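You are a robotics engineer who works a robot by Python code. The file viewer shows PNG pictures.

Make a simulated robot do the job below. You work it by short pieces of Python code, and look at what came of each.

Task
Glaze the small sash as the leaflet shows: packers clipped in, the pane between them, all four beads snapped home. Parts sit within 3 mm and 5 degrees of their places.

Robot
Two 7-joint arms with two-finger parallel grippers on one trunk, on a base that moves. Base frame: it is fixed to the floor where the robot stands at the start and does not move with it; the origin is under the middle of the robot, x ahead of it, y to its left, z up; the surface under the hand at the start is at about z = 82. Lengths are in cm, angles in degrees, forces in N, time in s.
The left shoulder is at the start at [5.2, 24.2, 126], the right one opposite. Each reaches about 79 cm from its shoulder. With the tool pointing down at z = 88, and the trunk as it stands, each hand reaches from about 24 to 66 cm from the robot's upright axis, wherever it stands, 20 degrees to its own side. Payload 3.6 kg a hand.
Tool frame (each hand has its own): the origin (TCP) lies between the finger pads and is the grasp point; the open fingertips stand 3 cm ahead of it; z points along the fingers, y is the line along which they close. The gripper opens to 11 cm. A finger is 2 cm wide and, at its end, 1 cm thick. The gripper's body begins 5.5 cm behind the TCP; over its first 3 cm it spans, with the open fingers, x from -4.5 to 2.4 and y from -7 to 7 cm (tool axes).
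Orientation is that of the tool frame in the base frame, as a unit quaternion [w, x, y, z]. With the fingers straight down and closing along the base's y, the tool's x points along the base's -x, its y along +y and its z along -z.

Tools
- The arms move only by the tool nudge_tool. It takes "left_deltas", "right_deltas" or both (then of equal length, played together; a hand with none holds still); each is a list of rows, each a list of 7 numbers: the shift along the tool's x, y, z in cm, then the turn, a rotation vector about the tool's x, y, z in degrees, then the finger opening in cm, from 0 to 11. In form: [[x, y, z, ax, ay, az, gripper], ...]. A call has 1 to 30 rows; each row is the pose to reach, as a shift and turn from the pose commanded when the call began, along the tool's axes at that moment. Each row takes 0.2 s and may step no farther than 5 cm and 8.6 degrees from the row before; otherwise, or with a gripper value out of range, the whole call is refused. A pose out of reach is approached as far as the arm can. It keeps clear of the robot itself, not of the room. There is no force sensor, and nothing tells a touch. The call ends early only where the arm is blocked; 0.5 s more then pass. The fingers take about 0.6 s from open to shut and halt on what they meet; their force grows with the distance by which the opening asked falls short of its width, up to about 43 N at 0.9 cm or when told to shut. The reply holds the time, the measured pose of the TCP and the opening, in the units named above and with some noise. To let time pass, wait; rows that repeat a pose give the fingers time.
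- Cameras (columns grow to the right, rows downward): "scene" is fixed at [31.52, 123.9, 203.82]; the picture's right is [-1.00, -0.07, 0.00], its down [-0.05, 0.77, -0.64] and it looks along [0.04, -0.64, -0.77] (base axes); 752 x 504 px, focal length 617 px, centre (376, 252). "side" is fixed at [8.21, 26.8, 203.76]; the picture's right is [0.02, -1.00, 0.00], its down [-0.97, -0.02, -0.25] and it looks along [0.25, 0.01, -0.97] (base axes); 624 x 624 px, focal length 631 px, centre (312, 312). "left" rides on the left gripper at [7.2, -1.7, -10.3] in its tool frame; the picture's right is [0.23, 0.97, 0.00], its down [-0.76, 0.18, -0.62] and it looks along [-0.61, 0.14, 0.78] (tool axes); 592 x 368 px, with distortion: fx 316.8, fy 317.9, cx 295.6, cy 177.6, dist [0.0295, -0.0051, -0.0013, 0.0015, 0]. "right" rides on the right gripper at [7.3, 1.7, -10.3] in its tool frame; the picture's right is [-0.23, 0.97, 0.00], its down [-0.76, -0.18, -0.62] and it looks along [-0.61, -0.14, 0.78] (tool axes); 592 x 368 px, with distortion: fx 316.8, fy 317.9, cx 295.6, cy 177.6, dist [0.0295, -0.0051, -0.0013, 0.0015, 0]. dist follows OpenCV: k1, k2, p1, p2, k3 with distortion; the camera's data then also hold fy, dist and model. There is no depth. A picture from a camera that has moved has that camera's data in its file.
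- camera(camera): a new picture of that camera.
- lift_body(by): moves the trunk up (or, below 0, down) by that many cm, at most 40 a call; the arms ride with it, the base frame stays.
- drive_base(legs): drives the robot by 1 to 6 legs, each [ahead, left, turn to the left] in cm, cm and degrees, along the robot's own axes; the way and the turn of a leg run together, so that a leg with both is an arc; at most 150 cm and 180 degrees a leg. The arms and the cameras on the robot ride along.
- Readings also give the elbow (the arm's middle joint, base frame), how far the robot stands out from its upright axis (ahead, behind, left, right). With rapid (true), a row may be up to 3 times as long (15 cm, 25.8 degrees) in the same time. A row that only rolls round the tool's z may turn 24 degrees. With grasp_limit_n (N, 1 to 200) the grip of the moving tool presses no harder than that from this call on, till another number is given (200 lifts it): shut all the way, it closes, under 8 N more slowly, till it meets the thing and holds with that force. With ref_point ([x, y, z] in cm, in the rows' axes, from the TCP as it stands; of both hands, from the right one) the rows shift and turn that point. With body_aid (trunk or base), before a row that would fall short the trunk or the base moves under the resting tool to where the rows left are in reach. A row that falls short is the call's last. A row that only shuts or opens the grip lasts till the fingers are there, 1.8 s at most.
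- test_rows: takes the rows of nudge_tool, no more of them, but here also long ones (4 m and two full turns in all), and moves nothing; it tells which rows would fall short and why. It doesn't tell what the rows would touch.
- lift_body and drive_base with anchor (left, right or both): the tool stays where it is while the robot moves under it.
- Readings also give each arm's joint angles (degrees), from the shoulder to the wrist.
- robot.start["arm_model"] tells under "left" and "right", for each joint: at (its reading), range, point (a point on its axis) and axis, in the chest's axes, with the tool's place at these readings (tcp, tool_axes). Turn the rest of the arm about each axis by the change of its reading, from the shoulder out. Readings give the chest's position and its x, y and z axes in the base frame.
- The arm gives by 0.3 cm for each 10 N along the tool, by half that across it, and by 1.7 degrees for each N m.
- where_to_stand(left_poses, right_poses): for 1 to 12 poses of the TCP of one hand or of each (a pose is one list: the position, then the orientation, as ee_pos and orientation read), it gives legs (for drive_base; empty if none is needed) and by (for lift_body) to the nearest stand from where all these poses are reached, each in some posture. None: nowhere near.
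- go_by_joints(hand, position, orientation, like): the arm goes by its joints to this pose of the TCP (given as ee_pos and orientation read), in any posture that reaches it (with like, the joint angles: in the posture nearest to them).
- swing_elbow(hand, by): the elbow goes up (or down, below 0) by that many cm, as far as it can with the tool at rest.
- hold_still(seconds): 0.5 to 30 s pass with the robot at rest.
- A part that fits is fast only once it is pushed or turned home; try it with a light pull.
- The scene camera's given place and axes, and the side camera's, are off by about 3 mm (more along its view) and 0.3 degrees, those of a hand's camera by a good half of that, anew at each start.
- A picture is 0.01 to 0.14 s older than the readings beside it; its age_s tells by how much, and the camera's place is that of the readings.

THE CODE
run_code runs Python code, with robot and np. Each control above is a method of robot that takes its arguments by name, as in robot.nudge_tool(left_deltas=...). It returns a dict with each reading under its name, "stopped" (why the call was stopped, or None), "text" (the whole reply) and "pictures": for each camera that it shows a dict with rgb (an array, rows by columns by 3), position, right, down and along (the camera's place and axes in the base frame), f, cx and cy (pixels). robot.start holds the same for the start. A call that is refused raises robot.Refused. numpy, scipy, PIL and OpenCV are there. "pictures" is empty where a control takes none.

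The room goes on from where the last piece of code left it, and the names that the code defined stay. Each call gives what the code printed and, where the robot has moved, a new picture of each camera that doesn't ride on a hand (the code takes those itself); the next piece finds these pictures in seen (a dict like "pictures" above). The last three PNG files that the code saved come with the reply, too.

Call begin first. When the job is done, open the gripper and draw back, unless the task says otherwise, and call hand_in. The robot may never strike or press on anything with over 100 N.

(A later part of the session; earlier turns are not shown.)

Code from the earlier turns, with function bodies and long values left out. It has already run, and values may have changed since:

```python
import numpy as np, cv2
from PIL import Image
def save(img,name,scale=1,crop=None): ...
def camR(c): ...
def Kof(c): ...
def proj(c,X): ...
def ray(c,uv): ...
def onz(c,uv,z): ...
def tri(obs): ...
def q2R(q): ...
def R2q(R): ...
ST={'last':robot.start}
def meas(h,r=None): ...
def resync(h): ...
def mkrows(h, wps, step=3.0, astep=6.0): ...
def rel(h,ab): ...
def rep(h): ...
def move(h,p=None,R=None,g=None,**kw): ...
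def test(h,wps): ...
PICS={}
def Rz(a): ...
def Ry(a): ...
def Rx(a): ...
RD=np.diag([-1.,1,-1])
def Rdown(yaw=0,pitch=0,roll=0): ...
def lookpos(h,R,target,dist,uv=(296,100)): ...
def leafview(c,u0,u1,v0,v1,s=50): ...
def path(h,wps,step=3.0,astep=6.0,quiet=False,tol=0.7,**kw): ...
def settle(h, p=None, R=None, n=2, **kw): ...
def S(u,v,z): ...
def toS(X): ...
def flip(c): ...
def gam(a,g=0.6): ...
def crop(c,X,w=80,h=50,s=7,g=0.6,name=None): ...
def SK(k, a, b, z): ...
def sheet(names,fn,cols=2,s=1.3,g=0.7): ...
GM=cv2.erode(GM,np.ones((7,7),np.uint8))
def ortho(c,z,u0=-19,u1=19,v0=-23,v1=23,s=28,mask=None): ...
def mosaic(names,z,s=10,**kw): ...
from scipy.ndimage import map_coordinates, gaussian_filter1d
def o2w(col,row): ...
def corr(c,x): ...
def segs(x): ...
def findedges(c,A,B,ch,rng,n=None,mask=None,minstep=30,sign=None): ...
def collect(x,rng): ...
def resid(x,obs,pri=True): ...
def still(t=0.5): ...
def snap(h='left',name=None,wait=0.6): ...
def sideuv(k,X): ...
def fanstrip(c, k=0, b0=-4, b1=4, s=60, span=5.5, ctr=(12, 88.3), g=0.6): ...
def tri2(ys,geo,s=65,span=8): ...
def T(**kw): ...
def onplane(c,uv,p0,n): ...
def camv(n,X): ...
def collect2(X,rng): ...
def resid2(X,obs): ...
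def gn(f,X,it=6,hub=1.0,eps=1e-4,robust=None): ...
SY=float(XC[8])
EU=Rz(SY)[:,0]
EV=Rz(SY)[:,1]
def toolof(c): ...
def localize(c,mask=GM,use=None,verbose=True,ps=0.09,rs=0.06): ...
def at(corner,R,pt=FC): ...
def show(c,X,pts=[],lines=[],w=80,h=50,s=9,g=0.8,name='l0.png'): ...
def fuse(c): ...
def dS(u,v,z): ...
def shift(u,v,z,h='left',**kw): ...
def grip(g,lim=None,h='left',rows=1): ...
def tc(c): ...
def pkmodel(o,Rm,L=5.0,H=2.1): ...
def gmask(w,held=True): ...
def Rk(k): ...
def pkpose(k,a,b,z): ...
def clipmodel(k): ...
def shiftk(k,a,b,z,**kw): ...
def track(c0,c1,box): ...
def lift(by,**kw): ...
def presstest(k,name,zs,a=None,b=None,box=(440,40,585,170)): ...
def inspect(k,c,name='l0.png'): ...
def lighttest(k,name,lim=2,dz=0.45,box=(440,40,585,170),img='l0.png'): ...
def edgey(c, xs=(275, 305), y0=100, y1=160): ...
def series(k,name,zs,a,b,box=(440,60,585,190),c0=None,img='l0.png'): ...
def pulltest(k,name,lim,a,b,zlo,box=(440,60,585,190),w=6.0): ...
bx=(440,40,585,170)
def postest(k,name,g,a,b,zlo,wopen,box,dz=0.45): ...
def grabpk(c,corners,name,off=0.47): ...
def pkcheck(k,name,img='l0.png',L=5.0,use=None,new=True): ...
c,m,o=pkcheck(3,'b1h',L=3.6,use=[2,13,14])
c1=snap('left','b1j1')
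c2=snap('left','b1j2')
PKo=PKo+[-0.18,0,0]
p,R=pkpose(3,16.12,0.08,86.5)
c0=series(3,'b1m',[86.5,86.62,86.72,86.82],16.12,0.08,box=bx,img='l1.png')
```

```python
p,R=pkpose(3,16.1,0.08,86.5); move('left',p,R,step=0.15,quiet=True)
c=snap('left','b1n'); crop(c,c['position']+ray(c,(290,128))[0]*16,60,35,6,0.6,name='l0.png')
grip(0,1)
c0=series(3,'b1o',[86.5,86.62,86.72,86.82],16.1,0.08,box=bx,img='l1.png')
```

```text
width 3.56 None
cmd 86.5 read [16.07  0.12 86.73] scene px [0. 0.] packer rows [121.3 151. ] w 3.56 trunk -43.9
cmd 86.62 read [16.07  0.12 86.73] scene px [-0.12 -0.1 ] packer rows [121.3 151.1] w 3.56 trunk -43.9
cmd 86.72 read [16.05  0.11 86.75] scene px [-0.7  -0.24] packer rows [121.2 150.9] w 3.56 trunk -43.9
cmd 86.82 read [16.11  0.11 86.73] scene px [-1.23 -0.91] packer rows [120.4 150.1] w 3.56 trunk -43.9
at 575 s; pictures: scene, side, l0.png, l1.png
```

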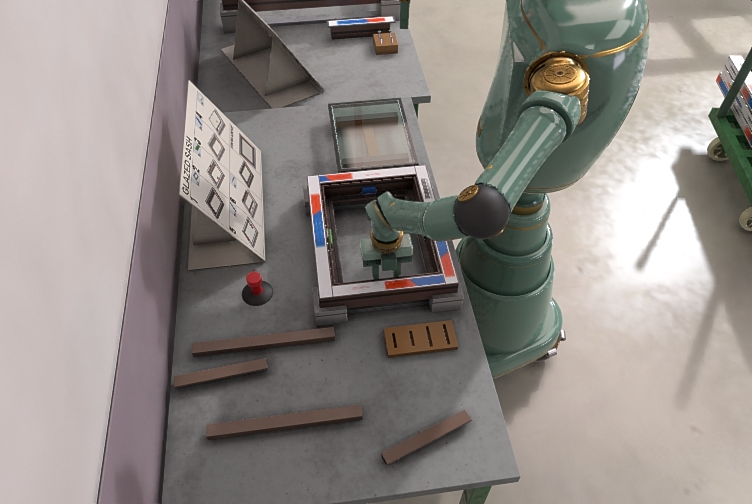

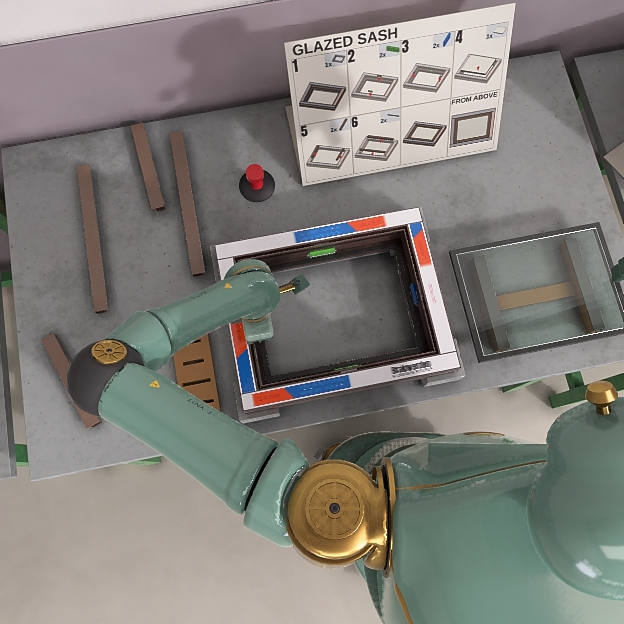

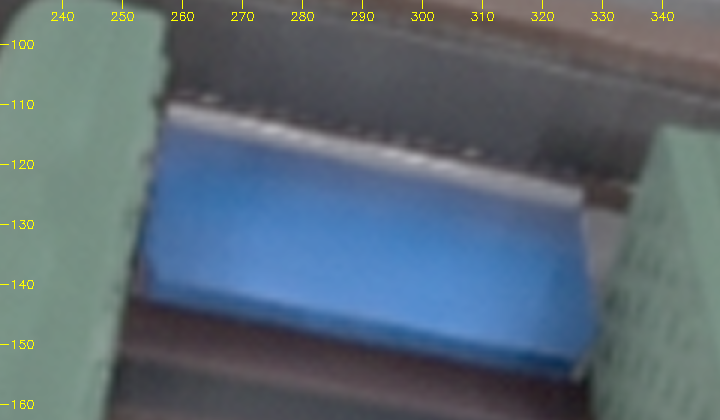

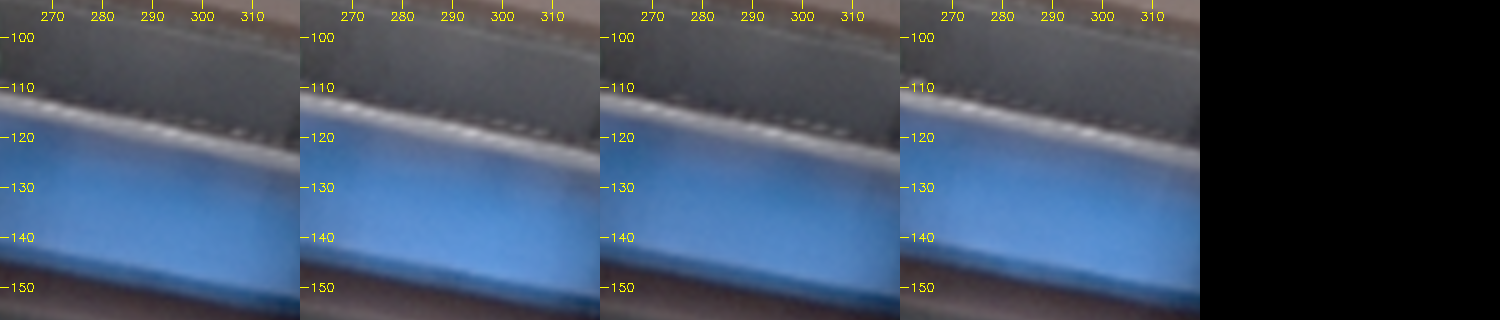

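```python
grip(5.2,200)
shiftk(3,-0.5,0,1.5,step=0.5,quiet=True); shiftk(3,-1.0,0,3,step=1,quiet=True)
move('left',S(0,8,101),Rdown(SY+45,0),g=11,step=1.5,astep=3)
move('left',S(5,8,103),Rdown(SY,0),step=2,astep=4)
CUP=np.array([65.76,39.26,0]); print(toS(CUP))
R1=Rdown(20,35)
p1=lookpos('left',R1,CUP+[0,0,86],22,(285,100)); print(p1,toS(p1))
test('left',[(p1+[0,0,5],R1,None),(p1,R1,None)])
test('left',[(CUP+[0,0,100],Rdown(SY,0),None),(CUP+[0,0,87],Rdown(SY,0),None)])
```

```text
width 5.16 None
left pos [ 37.06  30.51 101.17] err [0.11 0.04 0.17] rot err [ 0.1   0.06 -0.24] w 10.97 j [99.5, 62.4, -122.5, 117.9, 101.3, -76.9, 135.8] stop None
left pos [ 41.77  31.68 103.2 ] err [-0.06  0.13  0.2 ] rot err [-0.02  0.23  0.16] w 10.97 j [98.2, 59.6, -115.8, 107.8, 109.4, -81.7, 84.3] stop None
[30.03 10.36  0.  ]
[59.06 37.11 92.8 ] [23.02  9.71 92.8 ]
every row is in reach
left hand would fall short: row 1, 2 (row 1: the arm is stretched; short by 5.0 cm and 0.0 degrees; the last pose is in reach with the trunk moved by -30.0 cm; with body_aid the robot looks for a place from which the rows are in reach)
at 584 s; pictures: scene, side
```

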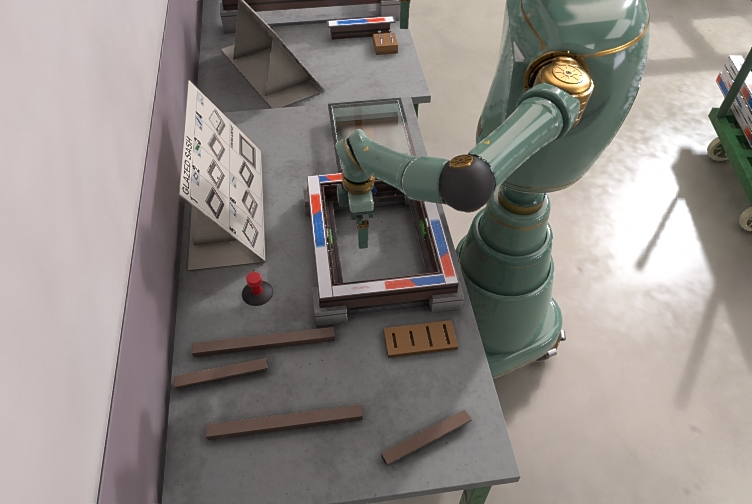

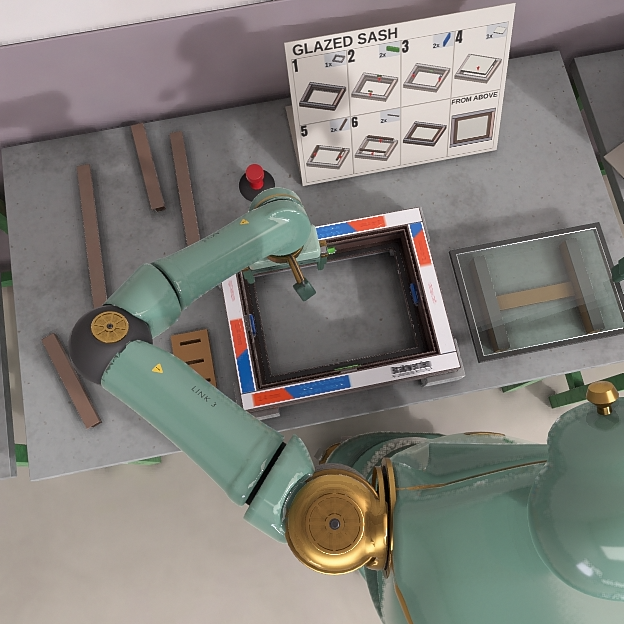

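```python
path('left',[(p1+[-2,0,6],R1,None),(p1+[0,0,1.5],R1,None)],step=1.5,astep=3)
c=snap('left','cup0'); print(c['position'])
crop(c,CUP+[0,0,86],75,65,8,g=0.7,name='l0.png')
```

```text
left pos [59.02 36.99 94.38] err [-0.04 -0.12  0.08] rot err [-0.04  0.    0.04] w 10.97 j [79.4, 44.4, -112.3, 75.2, 58.4, -49.9, 95.1] stop None
[48.71 31.41 98.73]
at 588 s; pictures: scene, side, l0.png
```

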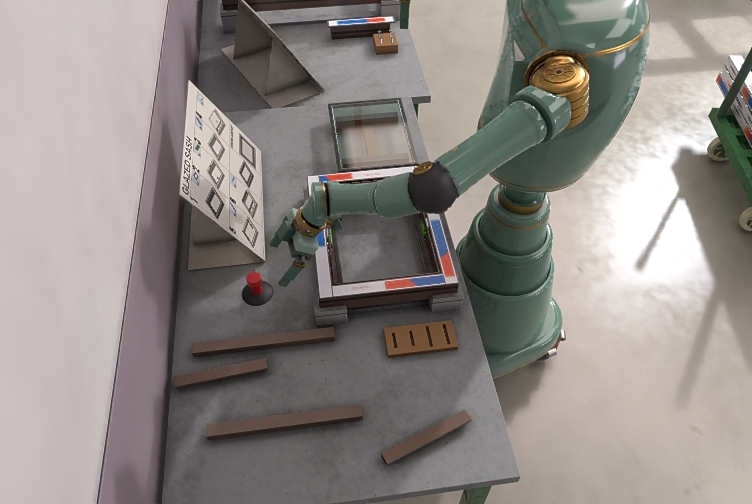

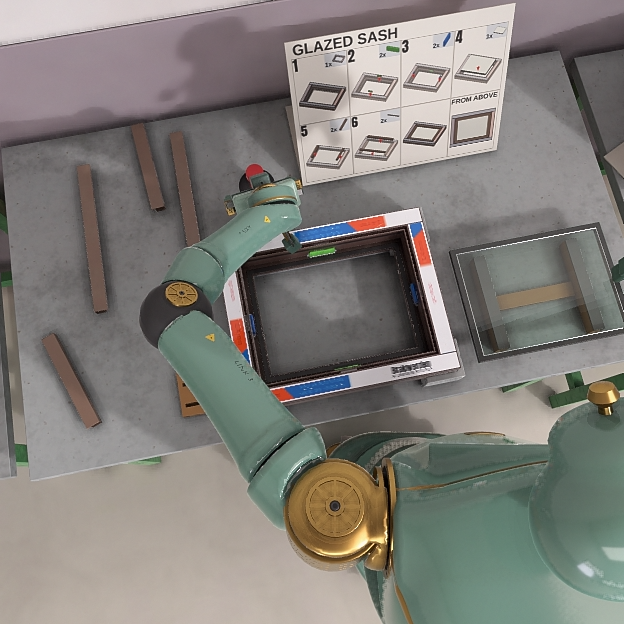

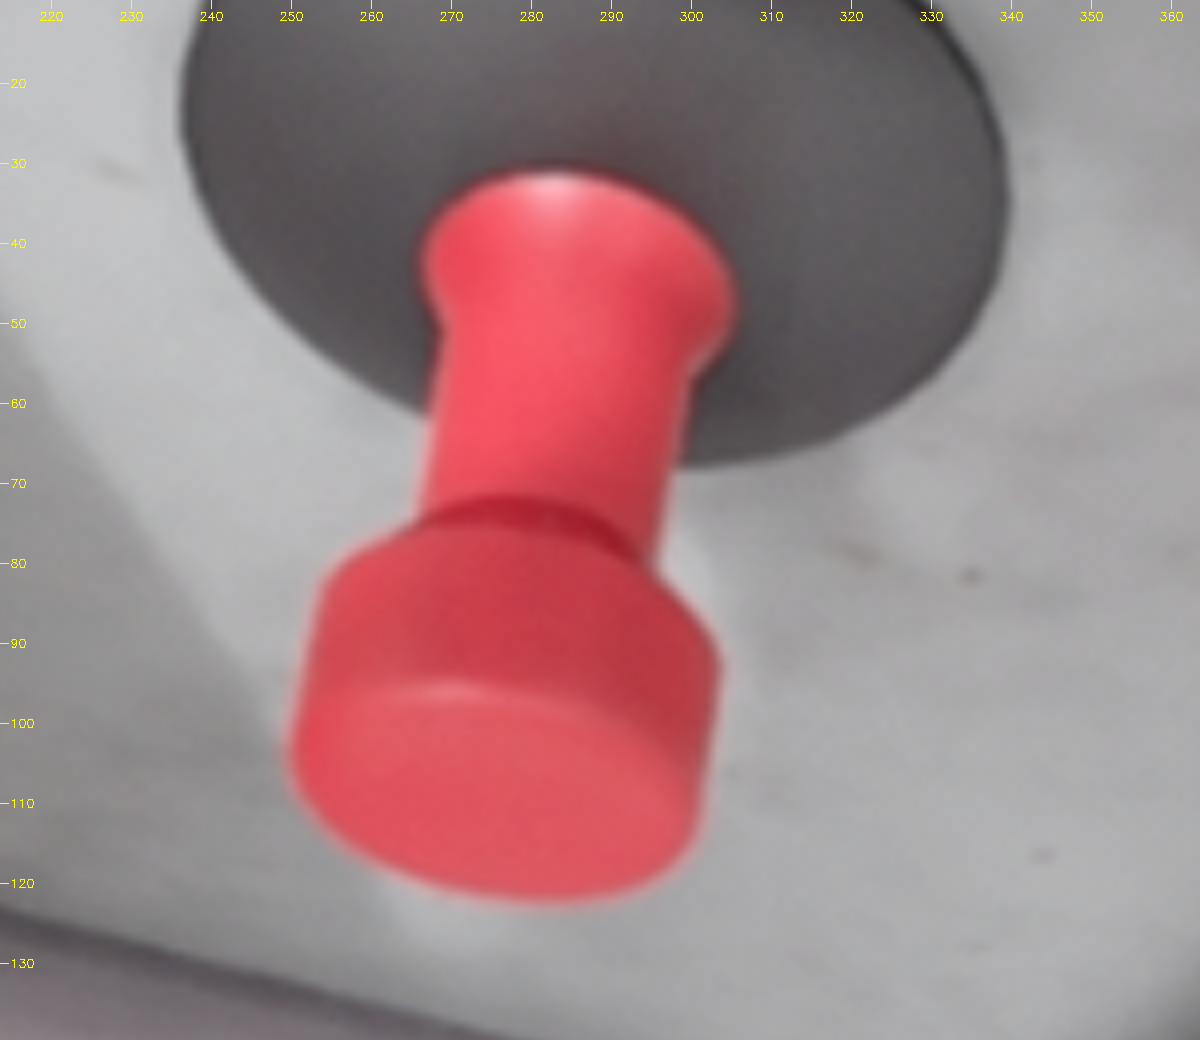

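```python
R2=Rdown(20,18); p2=lookpos('left',R2,CUP+[0,0,85],25,(285,95)); print(p2)
t=test('left',[(p2,R2,None)])
if 'every' in t['text']:
    move('left',p2,R2,step=1.5,astep=3); c=snap('left','cup1'); crop(c,CUP+[0,0,85],70,65,8,g=0.7,name='l0.png')
move('left',S(8,5,104),Rdown(SY,0),step=2,astep=4)
d=robot.camera(camera='side')['pictures']['side']; s_=robot.camera(camera='scene')['pictures']['scene']
for nm,a,b in[('far right',(329,104),(599,222)),('far left',(338,171),(450,251)),('near left',(417,165),(479,361))]:
    X,e=tri([(s_,a),(d,b)]); print(nm,X,toS(X),e)
save(d['rgb'],'l1.png',6,(440,210,624,375))
print(ST['last']['right_ee_pos'])
```

```text
[59.6  37.18 96.01]
every row is in reach
left pos [59.63 37.4  95.97] err [ 0.03  0.22 -0.04] rot err [0.19 0.05 0.08] w 10.97 j [83.2, 39.6, -111.1, 61.2, 96.7, -58.3, 65.9] stop None
left pos [ 45.26  29.15 104.13] err [-0.14 -0.12  0.13] rot err [ 0.24 -0.09 -0.18] w 10.97 j [99.9, 52.1, -116.0, 101.2, 113.6, -81.8, 83.8] stop None
far right [ 56.54 -27.98  88.99] [  6.51 -53.3   88.99] [0.6, 0.9]
far left [50.37  1.04 88.71] [  6.75 -23.64  88.71] [0.5, 0.7]
near left [29.07 -3.8  87.91] [-15.09 -23.76  87.91] [0.3, 0.4]
[35.0, -19.98, 125.68]
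at 593 s; pictures: scene, side, l0.png, l1.png
```

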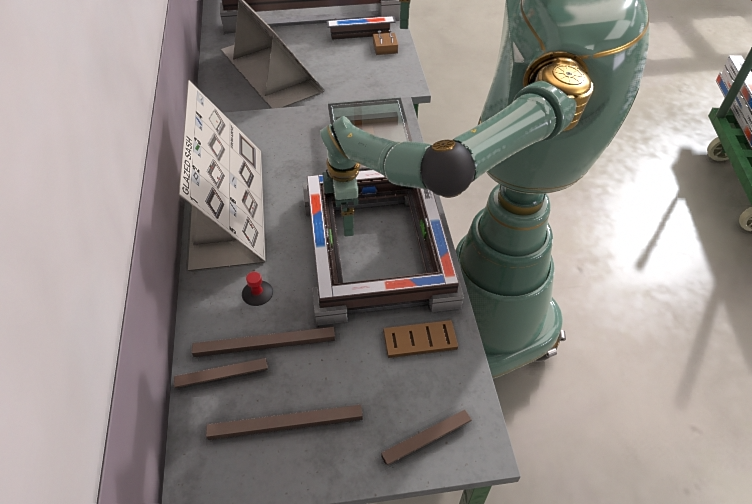

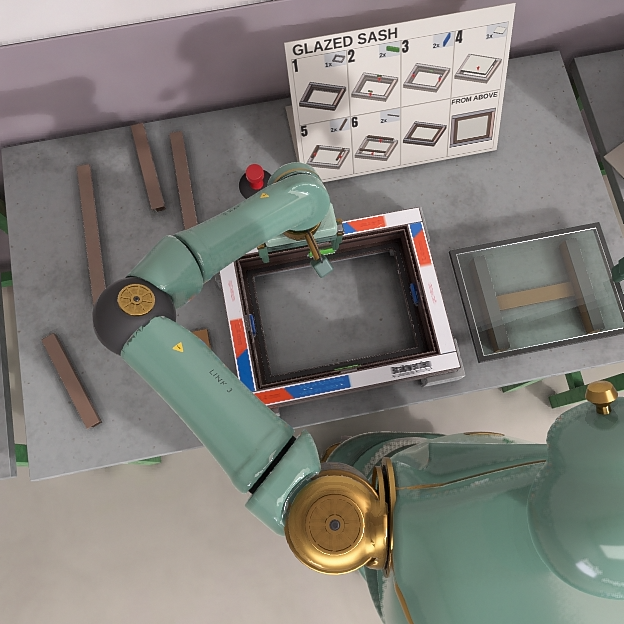

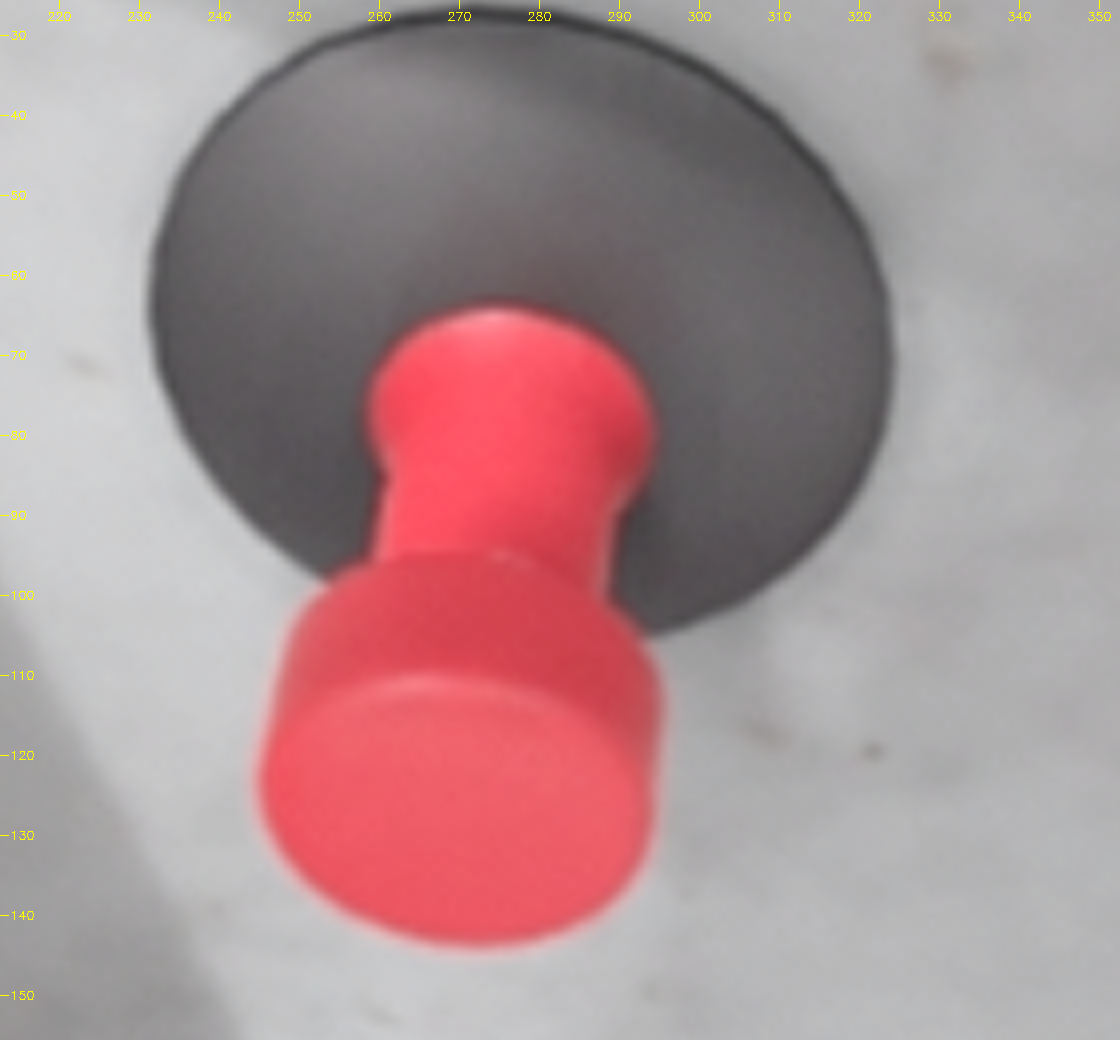

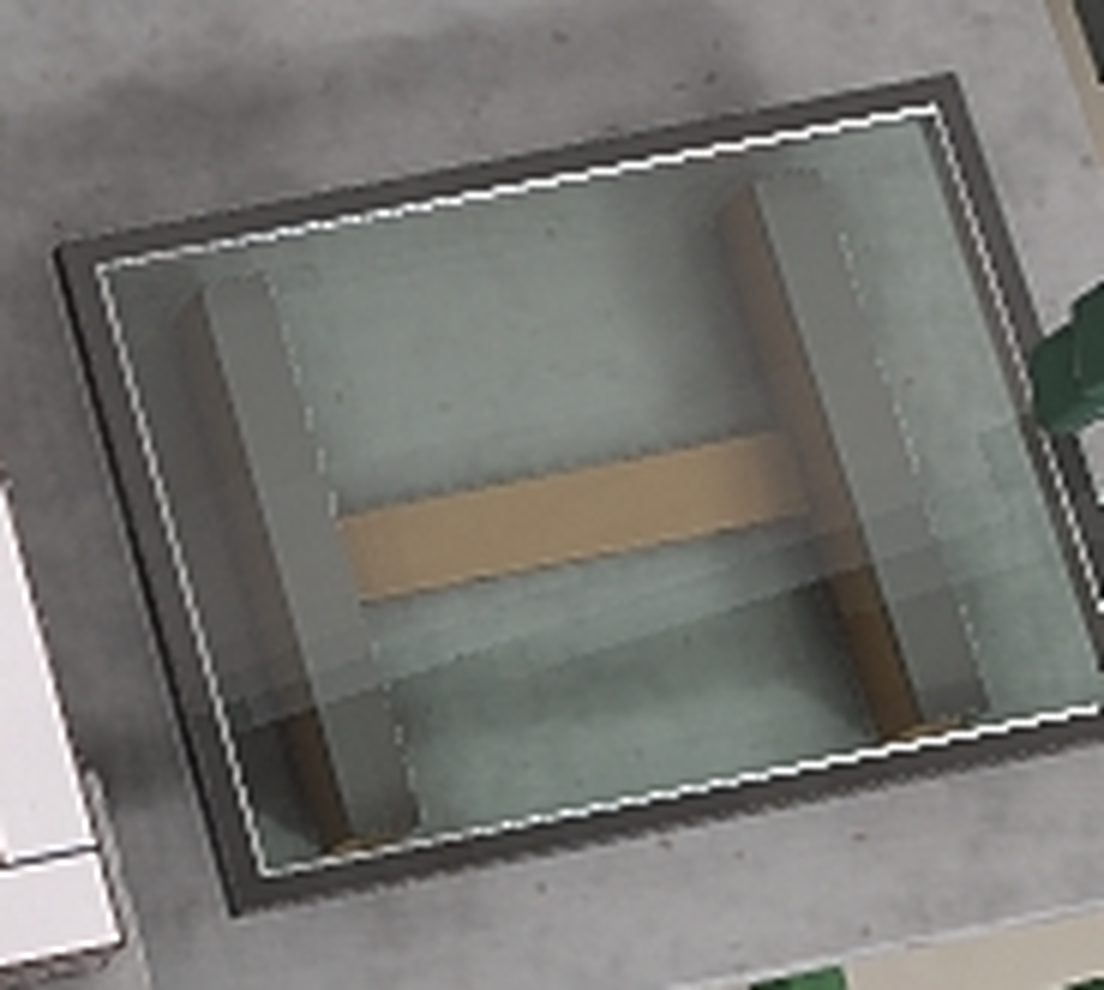

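```python
def fitcirc(Q):
    A=np.c_[2*Q[:,:2],np.ones(len(Q))]; s=np.linalg.lstsq(A,(Q[:,:2]**2).sum(1),rcond=None)[0]; return s[:2],np.sqrt(s[2]+s[:2]@s[:2])
c1=fuse(PICS['cup1']); c0=fuse(PICS['cup0'])
ob=[(231,62),(235,48),(250,32),(273,26),(300,33),(318,49),(324.5,70),(318,90),(305,100.5),(240,85.5),(250,96)]
cc,rr=fitcirc(onz(c1,ob,82.1)); print('base',cc,rr)
print('base0',fitcirc(onz(c0,[(236,22),(240,37.5),(250,50.5),(262,59),(310,66.8),(325,61),(336,50),(340,35),(336,19)],82.1)))
t0=[(249.5,103),(253,112),(262,118),(280,122.7),(293,120.5),(301,112),(270,95.8),(287,99.5)]
t1=[(244.5,123),(248,133),(258,140.5),(272,144.2),(286,140.5),(294,130),(266,110.8),(282,113.5)]
for z in(88,88.5,89,89.5): print(z,fitcirc(onz(c0,t0,z)),fitcirc(onz(c1,t1,z)))
ax=np.r_[cc,0]; dirh=ax-c0['position']; dirh[2]=0; dirh/=np.linalg.norm(dirh)
for uv in[(254,83),(303.8,92),(249.5,103),(301,113),(266,72),(269,52),(300,57),(266.3,42),(305.7,47)]:
    q=onplane(c0,uv,ax,dirh); print(uv,'r %.2f z %.2f'%(np.linalg.norm((q-ax)[:2]),q[2]))
lift(-7)
move('right',(30,-42,122),RD,step=2.5)
PC=S(-4.2,-38.5,0); print(PC)
for pit in(0,20):
    test('left',[(S(0,-10,105),Rdown(SY,pit),None),(PC+[0,0,105],Rdown(SY,pit),None),(PC+[0,0,93],Rdown(SY,pit),None)])
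    test('left',[(np.r_[cc,98],Rdown(SY,pit),None),(np.r_[cc,87.5],Rdown(SY,pit),None)])
```

```text
base [66.56 39.02] 3.7867577806329504
base0 (array([66.67, 39.09]), np.float64(3.816483420284839))
88 (array([67.14, 39.26]), np.float64(1.8157515125775154)) (array([66.85, 39.14]), np.float64(1.7666939628410285))
88.5 (array([66.28, 38.89]), np.float64(1.730814030615134)) (array([66.34, 38.92]), np.float64(1.7095476052090075))
89 (array([65.41, 38.53]), np.float64(1.6458765486516218)) (array([65.82, 38.7 ]), np.float64(1.6524012475781023))
89.5 (array([64.55, 38.16]), np.float64(1.5609390666870857)) (array([65.3 , 38.48]), np.float64(1.5952548899447272))
(254, 83) r 1.74 z 86.62
(303.8, 92) r 1.75 z 86.56
(249.5, 103) r 1.78 z 88.17
(301, 113) r 1.76 z 88.19
(266, 72) r 1.07 z 85.59
(269, 52) r 1.11 z 83.95
(300, 57) r 1.13 z 83.83
(266.3, 42) r 1.43 z 83.18
(305.7, 47) r 1.43 z 82.90
None [-36.9, 39.4] [ 0.16  0.18 -7.07]
PROBLEM time_s: 596.9
left_ee_pos: [45.38, 29.37, 97.09]
left_orientation: [0.0, -0.107, 0.994, 0.001]
left_width: 10.97
left_joint angles: [88.5, 56.3, -98.2, 104.2, 110.5, -92.8, 88.9]
left_elbow: [24.75, 48.4, 122.46]
right_ee_pos: [30.98, -38.0, 121.41]
right_orientation: [0.001, 0.0, 1.0, -0.001]
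right_width: 11.01
right_joint angles: [167.8, 81.7, -134.9, 125.5, 164.2, -136.3, 94.5]
right_elbow: [9.25, -54.78, 131.11]
right hand out of reach, approached as far as the arm can: row 9 (row 9: joint 1, 5 at its end (1 is at the shoulder); short by 1.8 cm and 0.0 degrees)
right joints allow a turn about the tool's z of: [70.0, -260.0]
trunk travel left (down, up): [-36.9, 39.4]
robot x, y, heading: [-0.53, 0.0, 0.2]
stands out: [50.8, 28.5, 55.5, 61.8]
chest position: [3.37, 0.02, 125.6]
chest axes: [[0.9957, 0.0, -0.0929], [0.0, 1.0, 0.0001], [0.0929, -0.0001, 0.9957]]
right pos [ 30.98 -38.   121.41] err [ 0.98  4.   -0.59] rot err [-0.11 -0.11  0.  ] w 11.01 j [167.8, 81.7, -134.9, 125.5, 164.2, -136.3, 94.5] stop None
Traceback (most recent call last):
  File "code83", line 15, in <module>
    move('right',(30,-42,122),RD,step=2.5)
    ~~~~^^^^^^^^^^^^^^^^^^^^^^^^^^^^^^^^^^
  File "code3", line 44, in move
    def move(h,p=None,R=None,g=None,**kw): return path(h,[(p,R,g)],**kw)
                                                  ~~~~^^^^^^^^^^^^^^^^^^
  File "code6", line 11, in path
    print('PROBLEM',r['text']); rep(h); resync(h); raise RuntimeError('stopped')
                                                   ^^^^^^^^^^^^^^^^^^^^^^^^^^^^^
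RuntimeError: stopped
at 597 s; pictures: scene, side
```

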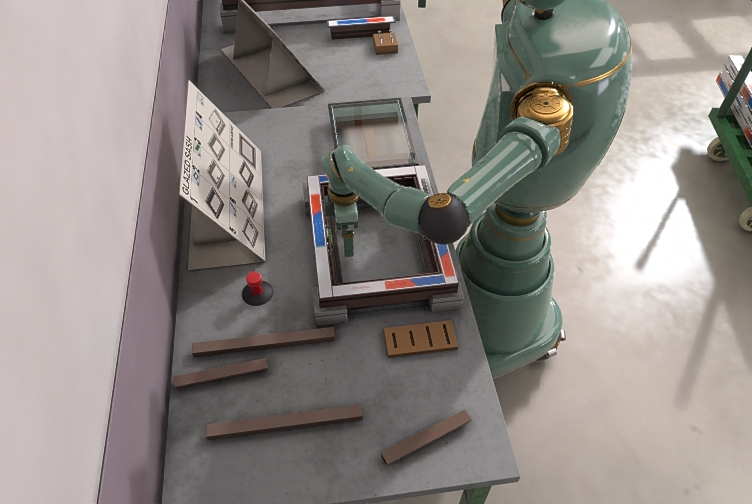

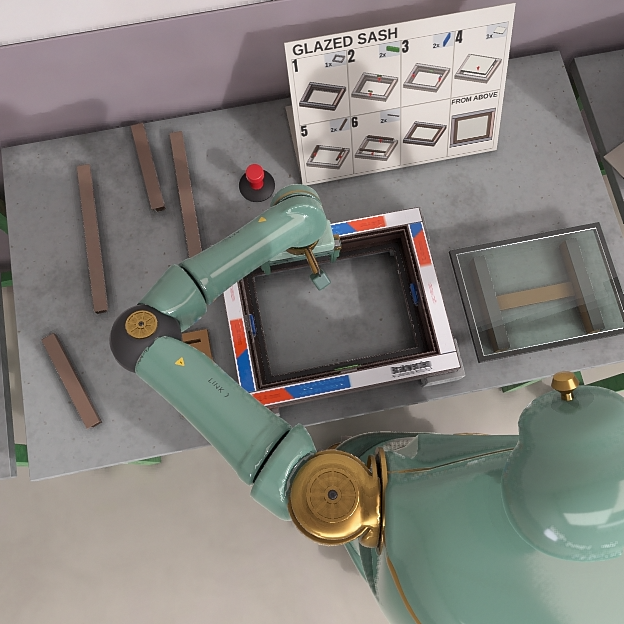

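```python
CUP=np.array([66.6,39.05,0])
PC=S(-4.2,-38.5,0); print(PC)
for pit in(0,20,25):
    print(pit)
    test('left',[(S(0,-10,105),Rdown(SY,pit),None),(PC+[0,0,105],Rdown(SY,pit),None),(PC+[0,0,93],Rdown(SY,pit),None)])
    test('left',[(CUP+[0,0,98],Rdown(SY,pit),None),(CUP+[0,0,87.5],Rdown(SY,pit),None)])
```

```text
[ 42.89 -15.84   0.  ]
0
every row is in reach
left hand would fall short: row 1, 2 (row 1: the arm is stretched; short by 3.5 cm and 0.0 degrees; the last pose is in reach with the trunk moved by -25.0 cm; with body_aid the robot looks for a place from which the rows are in reach)
20
every row is in reach
every row is in reach
25
every row is in reach
every row is in reach
at 597 s; pictures: scene, side
```

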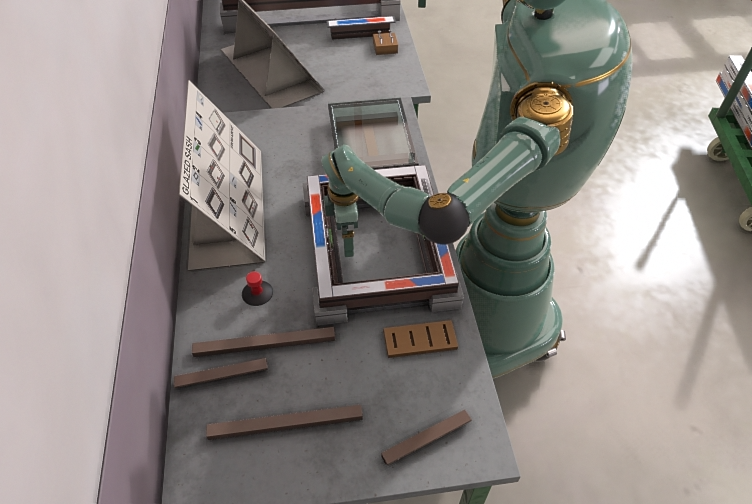

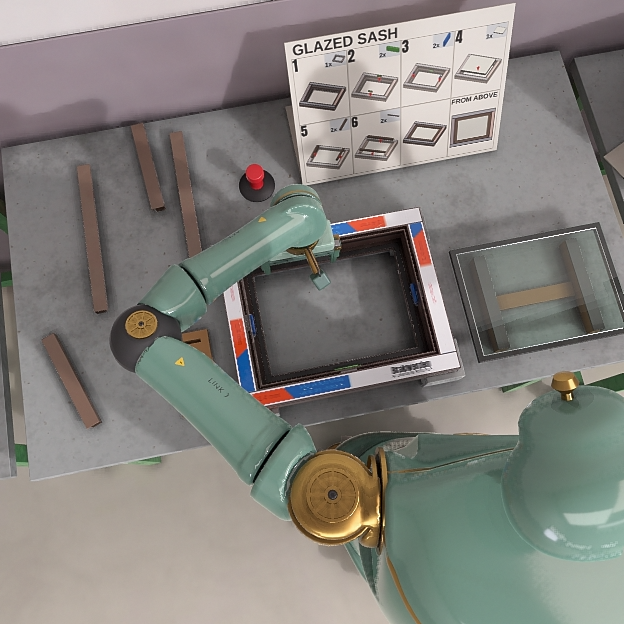

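```python
vs=[(S(-2,-20,106),Rdown(SY-60,10)),(S(-10,-35,108),Rdown(SY-30,0)),(S(-6,-37,107),Rdown(SY,5)),(S(-4.2,-38.5,96),Rdown(SY,20))]
move('left',S(0,-5,105),Rdown(SY-20,0),step=2.5,quiet=True)
for i,(p,R) in enumerate(vs):
    t=test('left',[(p,R,None)])
    if 'every' not in t['text']: continue
    move('left',p,R,step=2,astep=4); snap('left','pn%d'%i)
sheet([n for n in PICS if n[:2]=='pn'],'l0.png',s=1.35,g=0.9)
```

```text
every row is in reach
left pos [ 41.2    2.74 106.07] err [0.16 0.04 0.07] rot err [ 0.   -0.04 -0.09] w 10.97 j [92.6, 23.5, -88.5, 111.6, 112.6, -100.8, 71.9] stop None
every row is in reach
left pos [ 36.38 -13.95 108.13] err [-0.09 -0.28  0.13] rot err [0.   0.   0.04] w 10.97 j [103.2, -11.8, -95.3, 81.8, 130.3, -101.7, 106.9] stop None
every row is in reach
left pos [ 40.89 -14.99 106.9 ] err [ 0.08 -0.23 -0.1 ] rot err [-0.1   0.03  0.17] w 10.97 j [105.9, -15.7, -101.9, 71.9, 128.6, -95.8, 127.7] stop None
every row is in reach
left pos [ 43.06 -16.14  96.29] err [ 0.17 -0.3   0.29] rot err [-0.05  0.07  0.34] w 10.97 j [92.6, -22.2, -110.5, 66.7, 102.3, -90.7, 133.7] stop None
at 609 s; pictures: scene, side, l0.png
```

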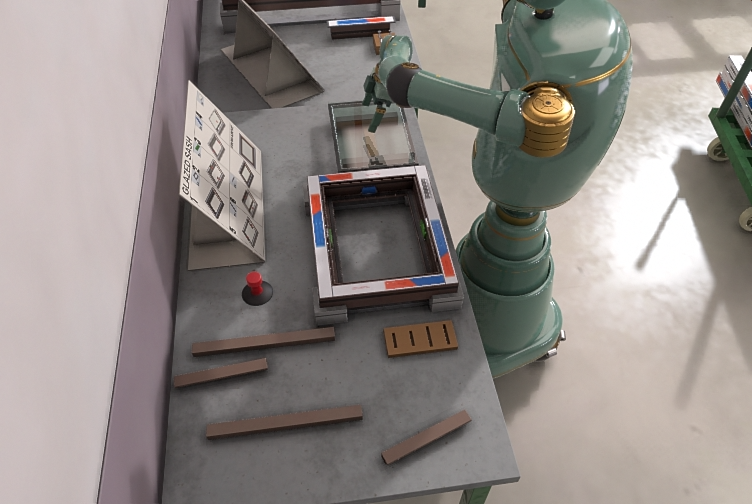

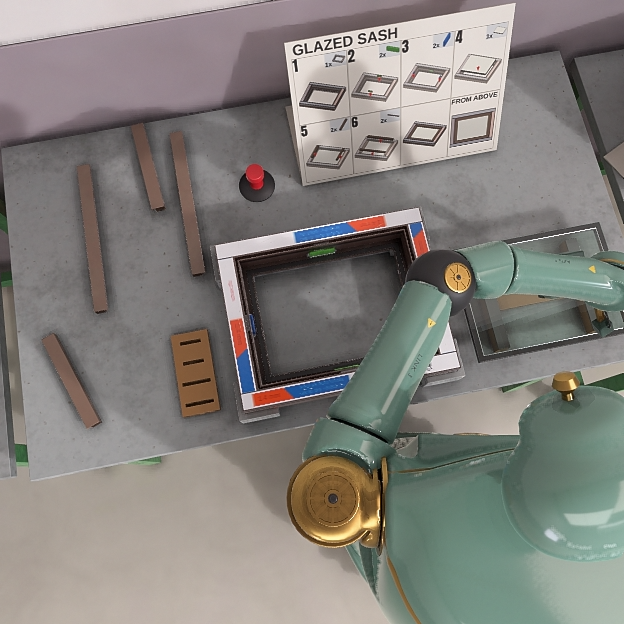

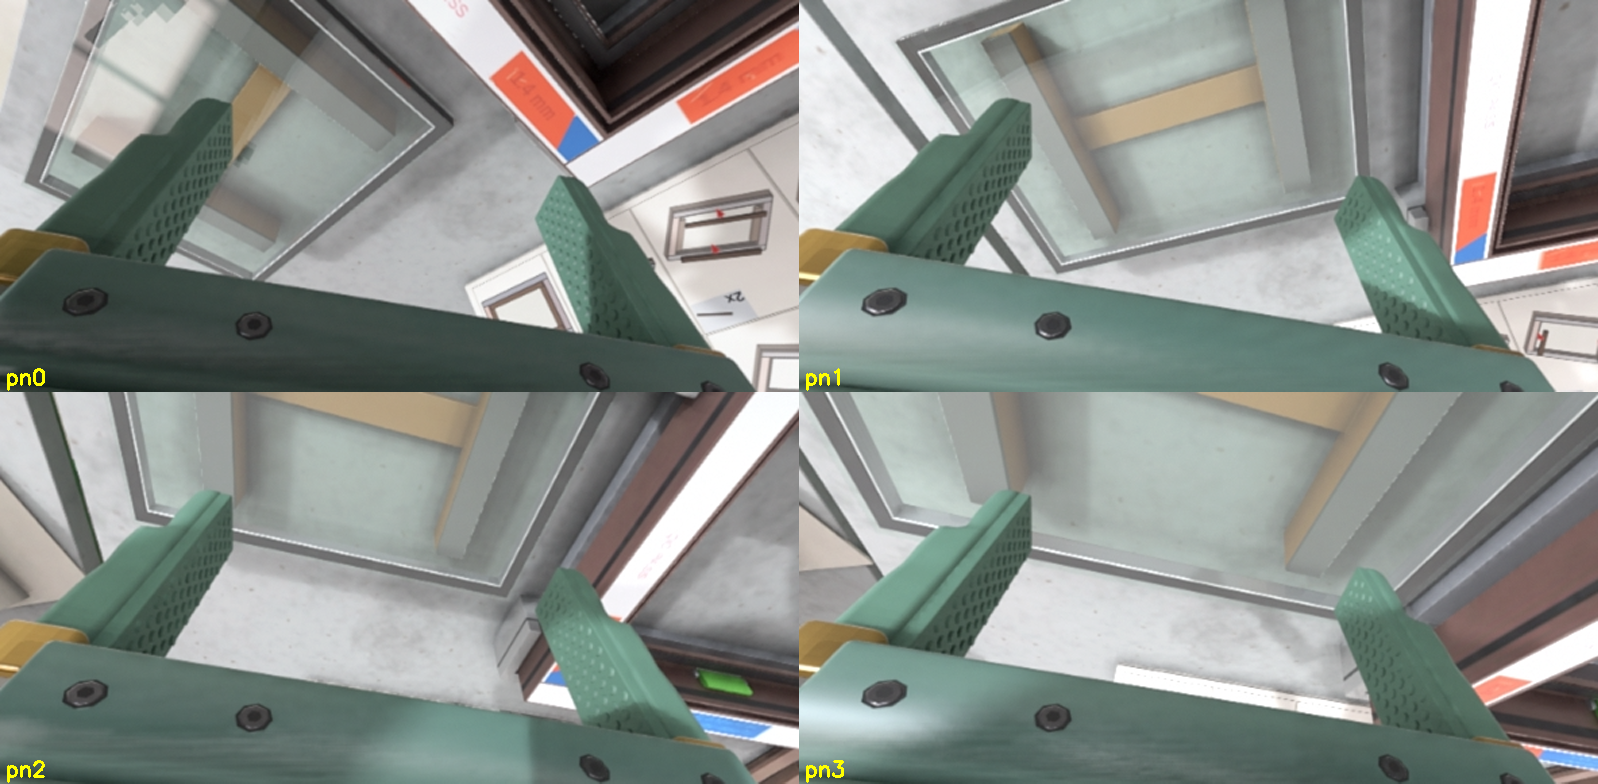

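```python
for n in('pn0','pn1','pn2','pn3'): PICS[n]=fuse(PICS[n])
print('far right',T(pn0=(188,208),pn1=(191.9,201.5),pn2=(100,94),pn3=(61.5,100.7)))
print('far left',T(pn0=(334.8,89.6),pn2=(377.8,151.9)))
print('near right',T(pn0=(18.5,134.8),pn1=(71.9,29.6)))
def cpx(c,uv,w=35,h=28,s=10,g=0.7): return crop(c,c['position']+ray(c,uv)[0]*20,w,h,s,g)[0]
Image.fromarray(np.vstack([np.hstack([cpx(PICS['pn0'],(315,80)),cpx(PICS['pn2'],(372,138))]),np.hstack([cpx(PICS['pn3'],(70,88)),cpx(PICS['pn1'],(88,36))])])).save('l0.png')
```

```text
far right (array([  7.21, -55.23,  86.65]), [3.9, 1.1, 2.4, 4.1])
far left (array([  6.95, -24.5 ,  86.95]), [1.0, 0.8])
near right (array([-15.23, -55.26,  86.91]), [0.3, 0.3])
at 609 s; pictures: l0.png
```

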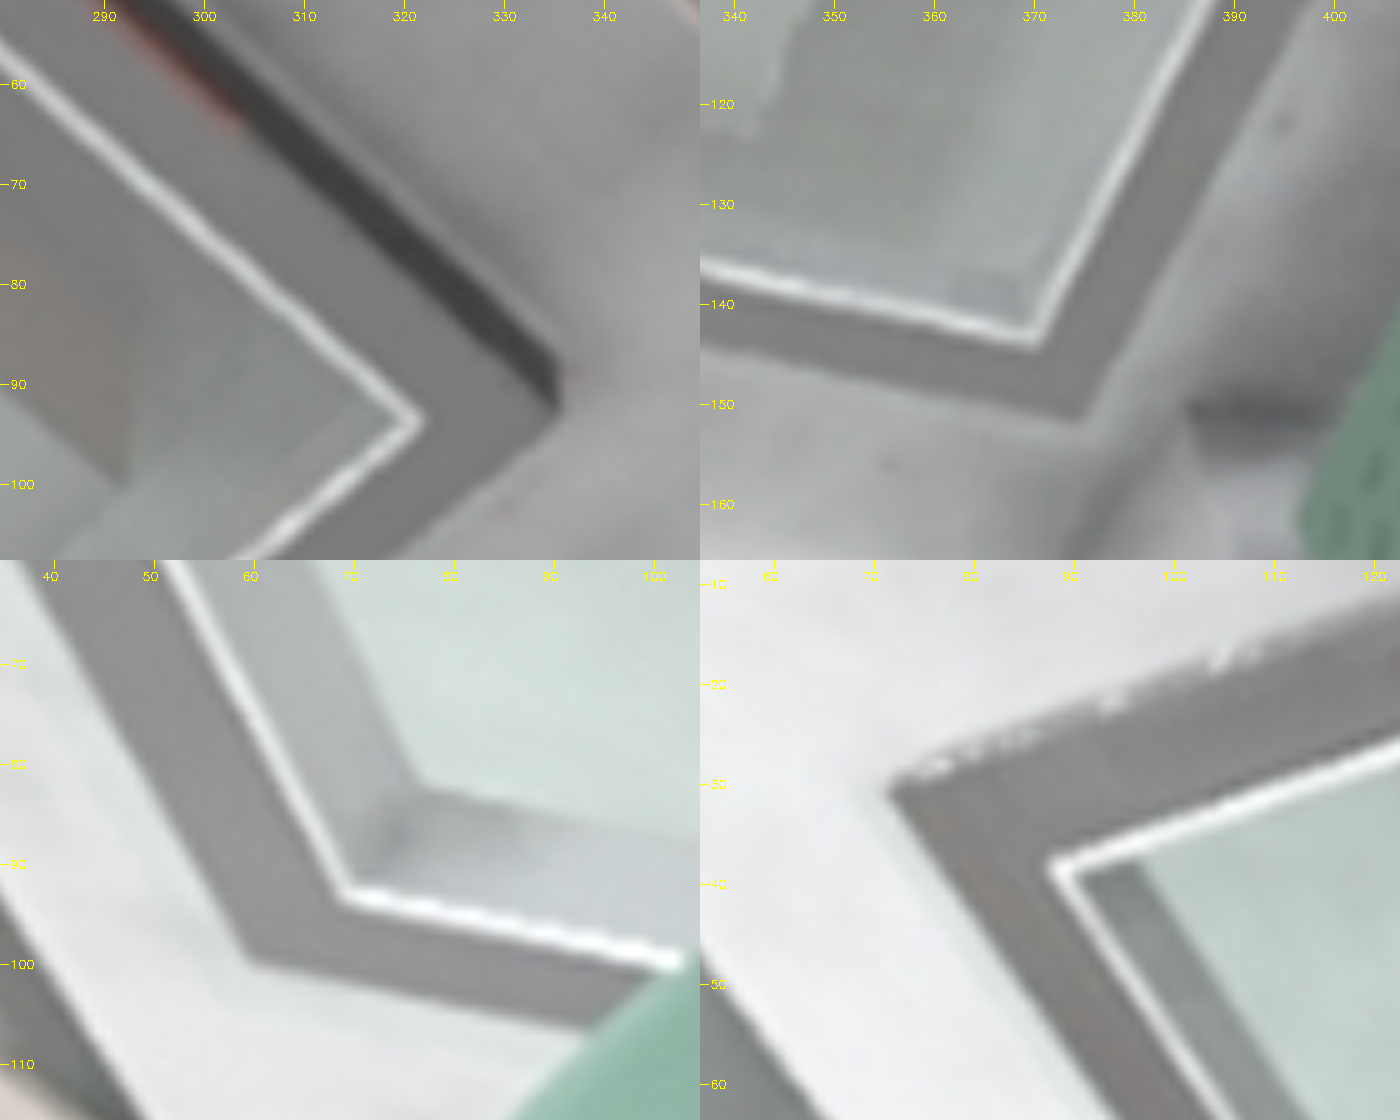

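```python
def findridge(c,A,B,rng,mask=None,n=40,minv=6):
    ts=np.linspace(0,1,n); X=A+ts[:,None]*(B-A)
    Y=(X-c['position'])@camR(c).T; ok=(Y[:,2]>3)&(np.hypot(Y[:,0],Y[:,1])<1.2*Y[:,2])
    uv=proj(c,X); uv2=proj(c,X+(B-A)/np.linalg.norm(B-A)*0.01); out=[]
    img=c['rgb'].astype(float).mean(-1); H,W=img.shape
    for t,p,p2,o in zip(ts,uv,uv2,ok):
        if not o or not(6<p[0]<W-6 and 6<p[1]<H-6): continue
        if mask is not None and not mask[int(p[1]),int(p[0])]: continue
        d=(p2-p)/np.linalg.norm(p2-p); nn=np.array([-d[1],d[0]]); s=np.arange(-rng-3,rng+3.01,0.25); prof=0
        for w in(-1.5,-.5,.5,1.5):
            q=p+s[:,None]*nn+w*d; prof=prof+map_coordinates(img,[q[:,1],q[:,0]],order=1,mode='nearest')/4
        pr=gaussian_filter1d(prof,1.5); g=pr-np.maximum(np.roll(pr,9),np.roll(pr,-9)); i=np.argmax(g[12:-12])+12
        if g[i]<minv: continue
        j=i-4+np.argmax(pr[i-4:i+5]); den=pr[j-1]-2*pr[j]+pr[j+1]
        off=s[j]+(0.125*(pr[j-1]-pr[j+1])/den if den<0 else 0)
        out.append((t,*(p+off*nn),*nn,0))
    return np.array(out).reshape(-1,6)
def rect(o,Rm,a,b,z=0,sh=0.6):
    return [(o+Rm@np.array([*p,z]),o+Rm@np.array([*q,z])) for p,q in(((a,-b+sh),(a,b-sh)),((-a,b-sh),(-a,-b+sh)),((a-sh,b),(-a+sh,b)),((-a+sh,-b),(a-sh,-b)))]
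PN=['pn0','pn1','pn2','pn3']
y=np.r_[-4.15,-39.85,0,86.9,10.2,14.3,11.2,15.3,np.zeros(24)]
def psegs(y):
    o=S(y[0],y[1],y[3]); Rm=Rz(SY+y[2]); return rect(o,Rm,y[4],y[5])+rect(o,Rm,y[6],y[7])
for rng in(6,3,1.5):
    obs=[]
    for i,n in enumerate(PN):
        c=corr(PICS[n],y[8+6*i:14+6*i]); C=toS(c['position'])-[y[0],y[1],0]
        for j,(A,B) in enumerate(psegs(y)):
            if j<4: e=findridge(c,A,B,rng,GM)
            else:
                if [C[0]>y[6]-.5,C[0]<-y[6]+.5,C[1]>y[7]-.5,C[1]<-y[7]+.5][j-4]: continue
                e=findedges(c,A,B,np.ones(3)/3,min(rng,3),n=40,mask=GM,minstep=30)
                if len(e): e=e[e[:,5]==np.sign(e[:,5].sum())]
            if len(e): obs.append((i,j,e))
    def f(y):
        sg=psegs(y); cs=[corr(PICS[n],y[8+6*i:14+6*i]) for i,n in enumerate(PN)]
        out=[((proj(cs[i],sg[j][0]+e[:,:1]*(sg[j][1]-sg[j][0]))-e[:,1:3])*e[:,3:5]).sum(1)/0.5 for i,j,e in obs]
        return np.concatenate(out+[y[8:]/0.06])
    n=sum(len(o[2]) for o in obs); y,r,J=gn(f,y,it=5,robust=n); print(y[:8],np.median(np.abs(r[:n]))*.5,[(i,j,len(e)) for i,j,e in obs])
print(np.sqrt(np.diag(np.linalg.inv(J.T@J)))[:8]); print(y[8:].reshape(4,6))
PY=y.copy()
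c=corr(PICS['pn0'],y[8:14])
print([toS(onplane(c,uv,S(0,y[1]+y[7],0),EV)) for uv in[(335.5,92.5),(335.3,87),(336.5,84.5)]])
c=corr(PICS['pn3'],y[26:32])
print([toS(onplane(c,uv,S(y[0]+y[4]-.07,0,0),EU)) for uv in[(69.5,92),(76.5,82)]],[toS(onplane(c,uv,S(y[0]+y[6],0,0),EU)) for uv in[(59.7,99.8),(57,103.5)]])
```

```text
[ -4.02 -40.05   0.01  86.9   10.21  14.23  11.3   15.3 ] 0.07167575892073444 [(0, 0, 37), (0, 1, 28), (0, 2, 23), (0, 3, 9), (0, 4, 36), (0, 5, 25), (0, 7, 7), (1, 0, 37), (1, 1, 13), (1, 2, 24), (1, 3, 24), (1, 4, 30), (1, 6, 22), (1, 7, 25), (2, 0, 31), (2, 2, 29), (2, 3, 15), (2, 4, 30), (2, 6, 28), (2, 7, 15), (3, 0, 27), (3, 2, 22), (3, 3, 12), (3, 4, 26), (3, 6, 3), (3, 7, 7)]
[ -4.02 -40.05   0.01  86.91  10.21  14.23  11.3   15.3 ] 0.06851938571874039 [(0, 0, 37), (0, 1, 28), (0, 2, 23), (0, 3, 9), (0, 4, 35), (0, 5, 24), (0, 7, 6), (1, 0, 37), (1, 1, 14), (1, 2, 23), (1, 3, 23), (1, 4, 35), (1, 6, 22), (1, 7, 25), (2, 0, 31), (2, 2, 29), (2, 3, 15), (2, 4, 29), (2, 6, 28), (2, 7, 15), (3, 0, 27), (3, 2, 21), (3, 3, 13), (3, 4, 27), (3, 7, 12)]
[ -4.02 -40.05   0.01  86.91  10.21  14.23  11.3   15.3 ] 0.06922229722033596 [(0, 0, 37), (0, 1, 28), (0, 2, 23), (0, 3, 9), (0, 4, 35), (0, 5, 24), (0, 7, 7), (1, 0, 37), (1, 1, 14), (1, 2, 24), (1, 3, 23), (1, 4, 35), (1, 6, 21), (1, 7, 25), (2, 0, 31), (2, 2, 29), (2, 3, 15), (2, 4, 29), (2, 6, 28), (2, 7, 15), (3, 0, 27), (3, 2, 21), (3, 3, 13), (3, 4, 27), (3, 7, 12)]
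[0.04 0.04 0.04 0.07 0.03 0.04 0.03 0.04]
[[-0.02  0.01  0.02  0.02 -0.01  0.03]
 [ 0.01 -0.02  0.    0.    0.01 -0.06]
 [ 0.02  0.06 -0.04  0.03 -0.01  0.01]
 [ 0.   -0.04  0.03  0.02 -0.    0.01]]
[array([  7.25, -24.75,  86.76]), array([  7.28, -24.75,  85.73]), array([  7.52, -24.75,  85.01])]
[array([  6.12, -54.24,  86.9 ]), array([  6.12, -54.2 ,  85.83])] [array([  7.28, -55.32,  86.9 ]), array([  7.28, -55.33,  87.29])]
at 609 s; pictures: none, as the robot has not moved
```

```python
move('left',S(-6,-35,106),Rdown(SY,15),step=2,astep=4,quiet=True)
move('left',S(0,-5,106),Rdown(SY-10,15),step=2.5,quiet=True)
RC=Rdown(-5,22)
move('left',S(15,10,104),RC,g=6.5,step=2.5,quiet=True)
zt=RC[:,2]
move('left',CUP+[0,0,87.45]-zt*9,RC,step=2)
move('left',CUP+[0,0,87.45]-zt*4.5,RC,step=1)
c=fuse(snap('left','cup2'))
def circ(o,r,n=36,Rm=np.eye(3)): return [o+Rm@np.array([r*np.cos(a),r*np.sin(a),0]) for a in np.linspace(0,2*np.pi,n+1)]
show(c,CUP+[0,0,85.5],lines=[circ(CUP+[0,0,82.1],3.8),circ(CUP+[0,0,88.3],1.75),circ(CUP+[0,0,86.6],1.75)],w=100,h=75,s=6)
```

```text
left pos [63.19 39.25 95.91] err [-0.05 -0.09  0.12] rot err [ 0.04  0.08 -0.01] w 6.48 j [82.7, 45.5, -93.8, 60.3, 100.8, -62.4, 29.2] stop None
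left pos [64.92 39.07 91.46] err [-0.   -0.13 -0.16] rot err [ 0.04  0.08 -0.01] w 6.48 j [77.3, 37.7, -91.2, 45.7, 102.1, -58.1, 19.9] stop None
at 620 s; pictures: scene, side, l0.png
```

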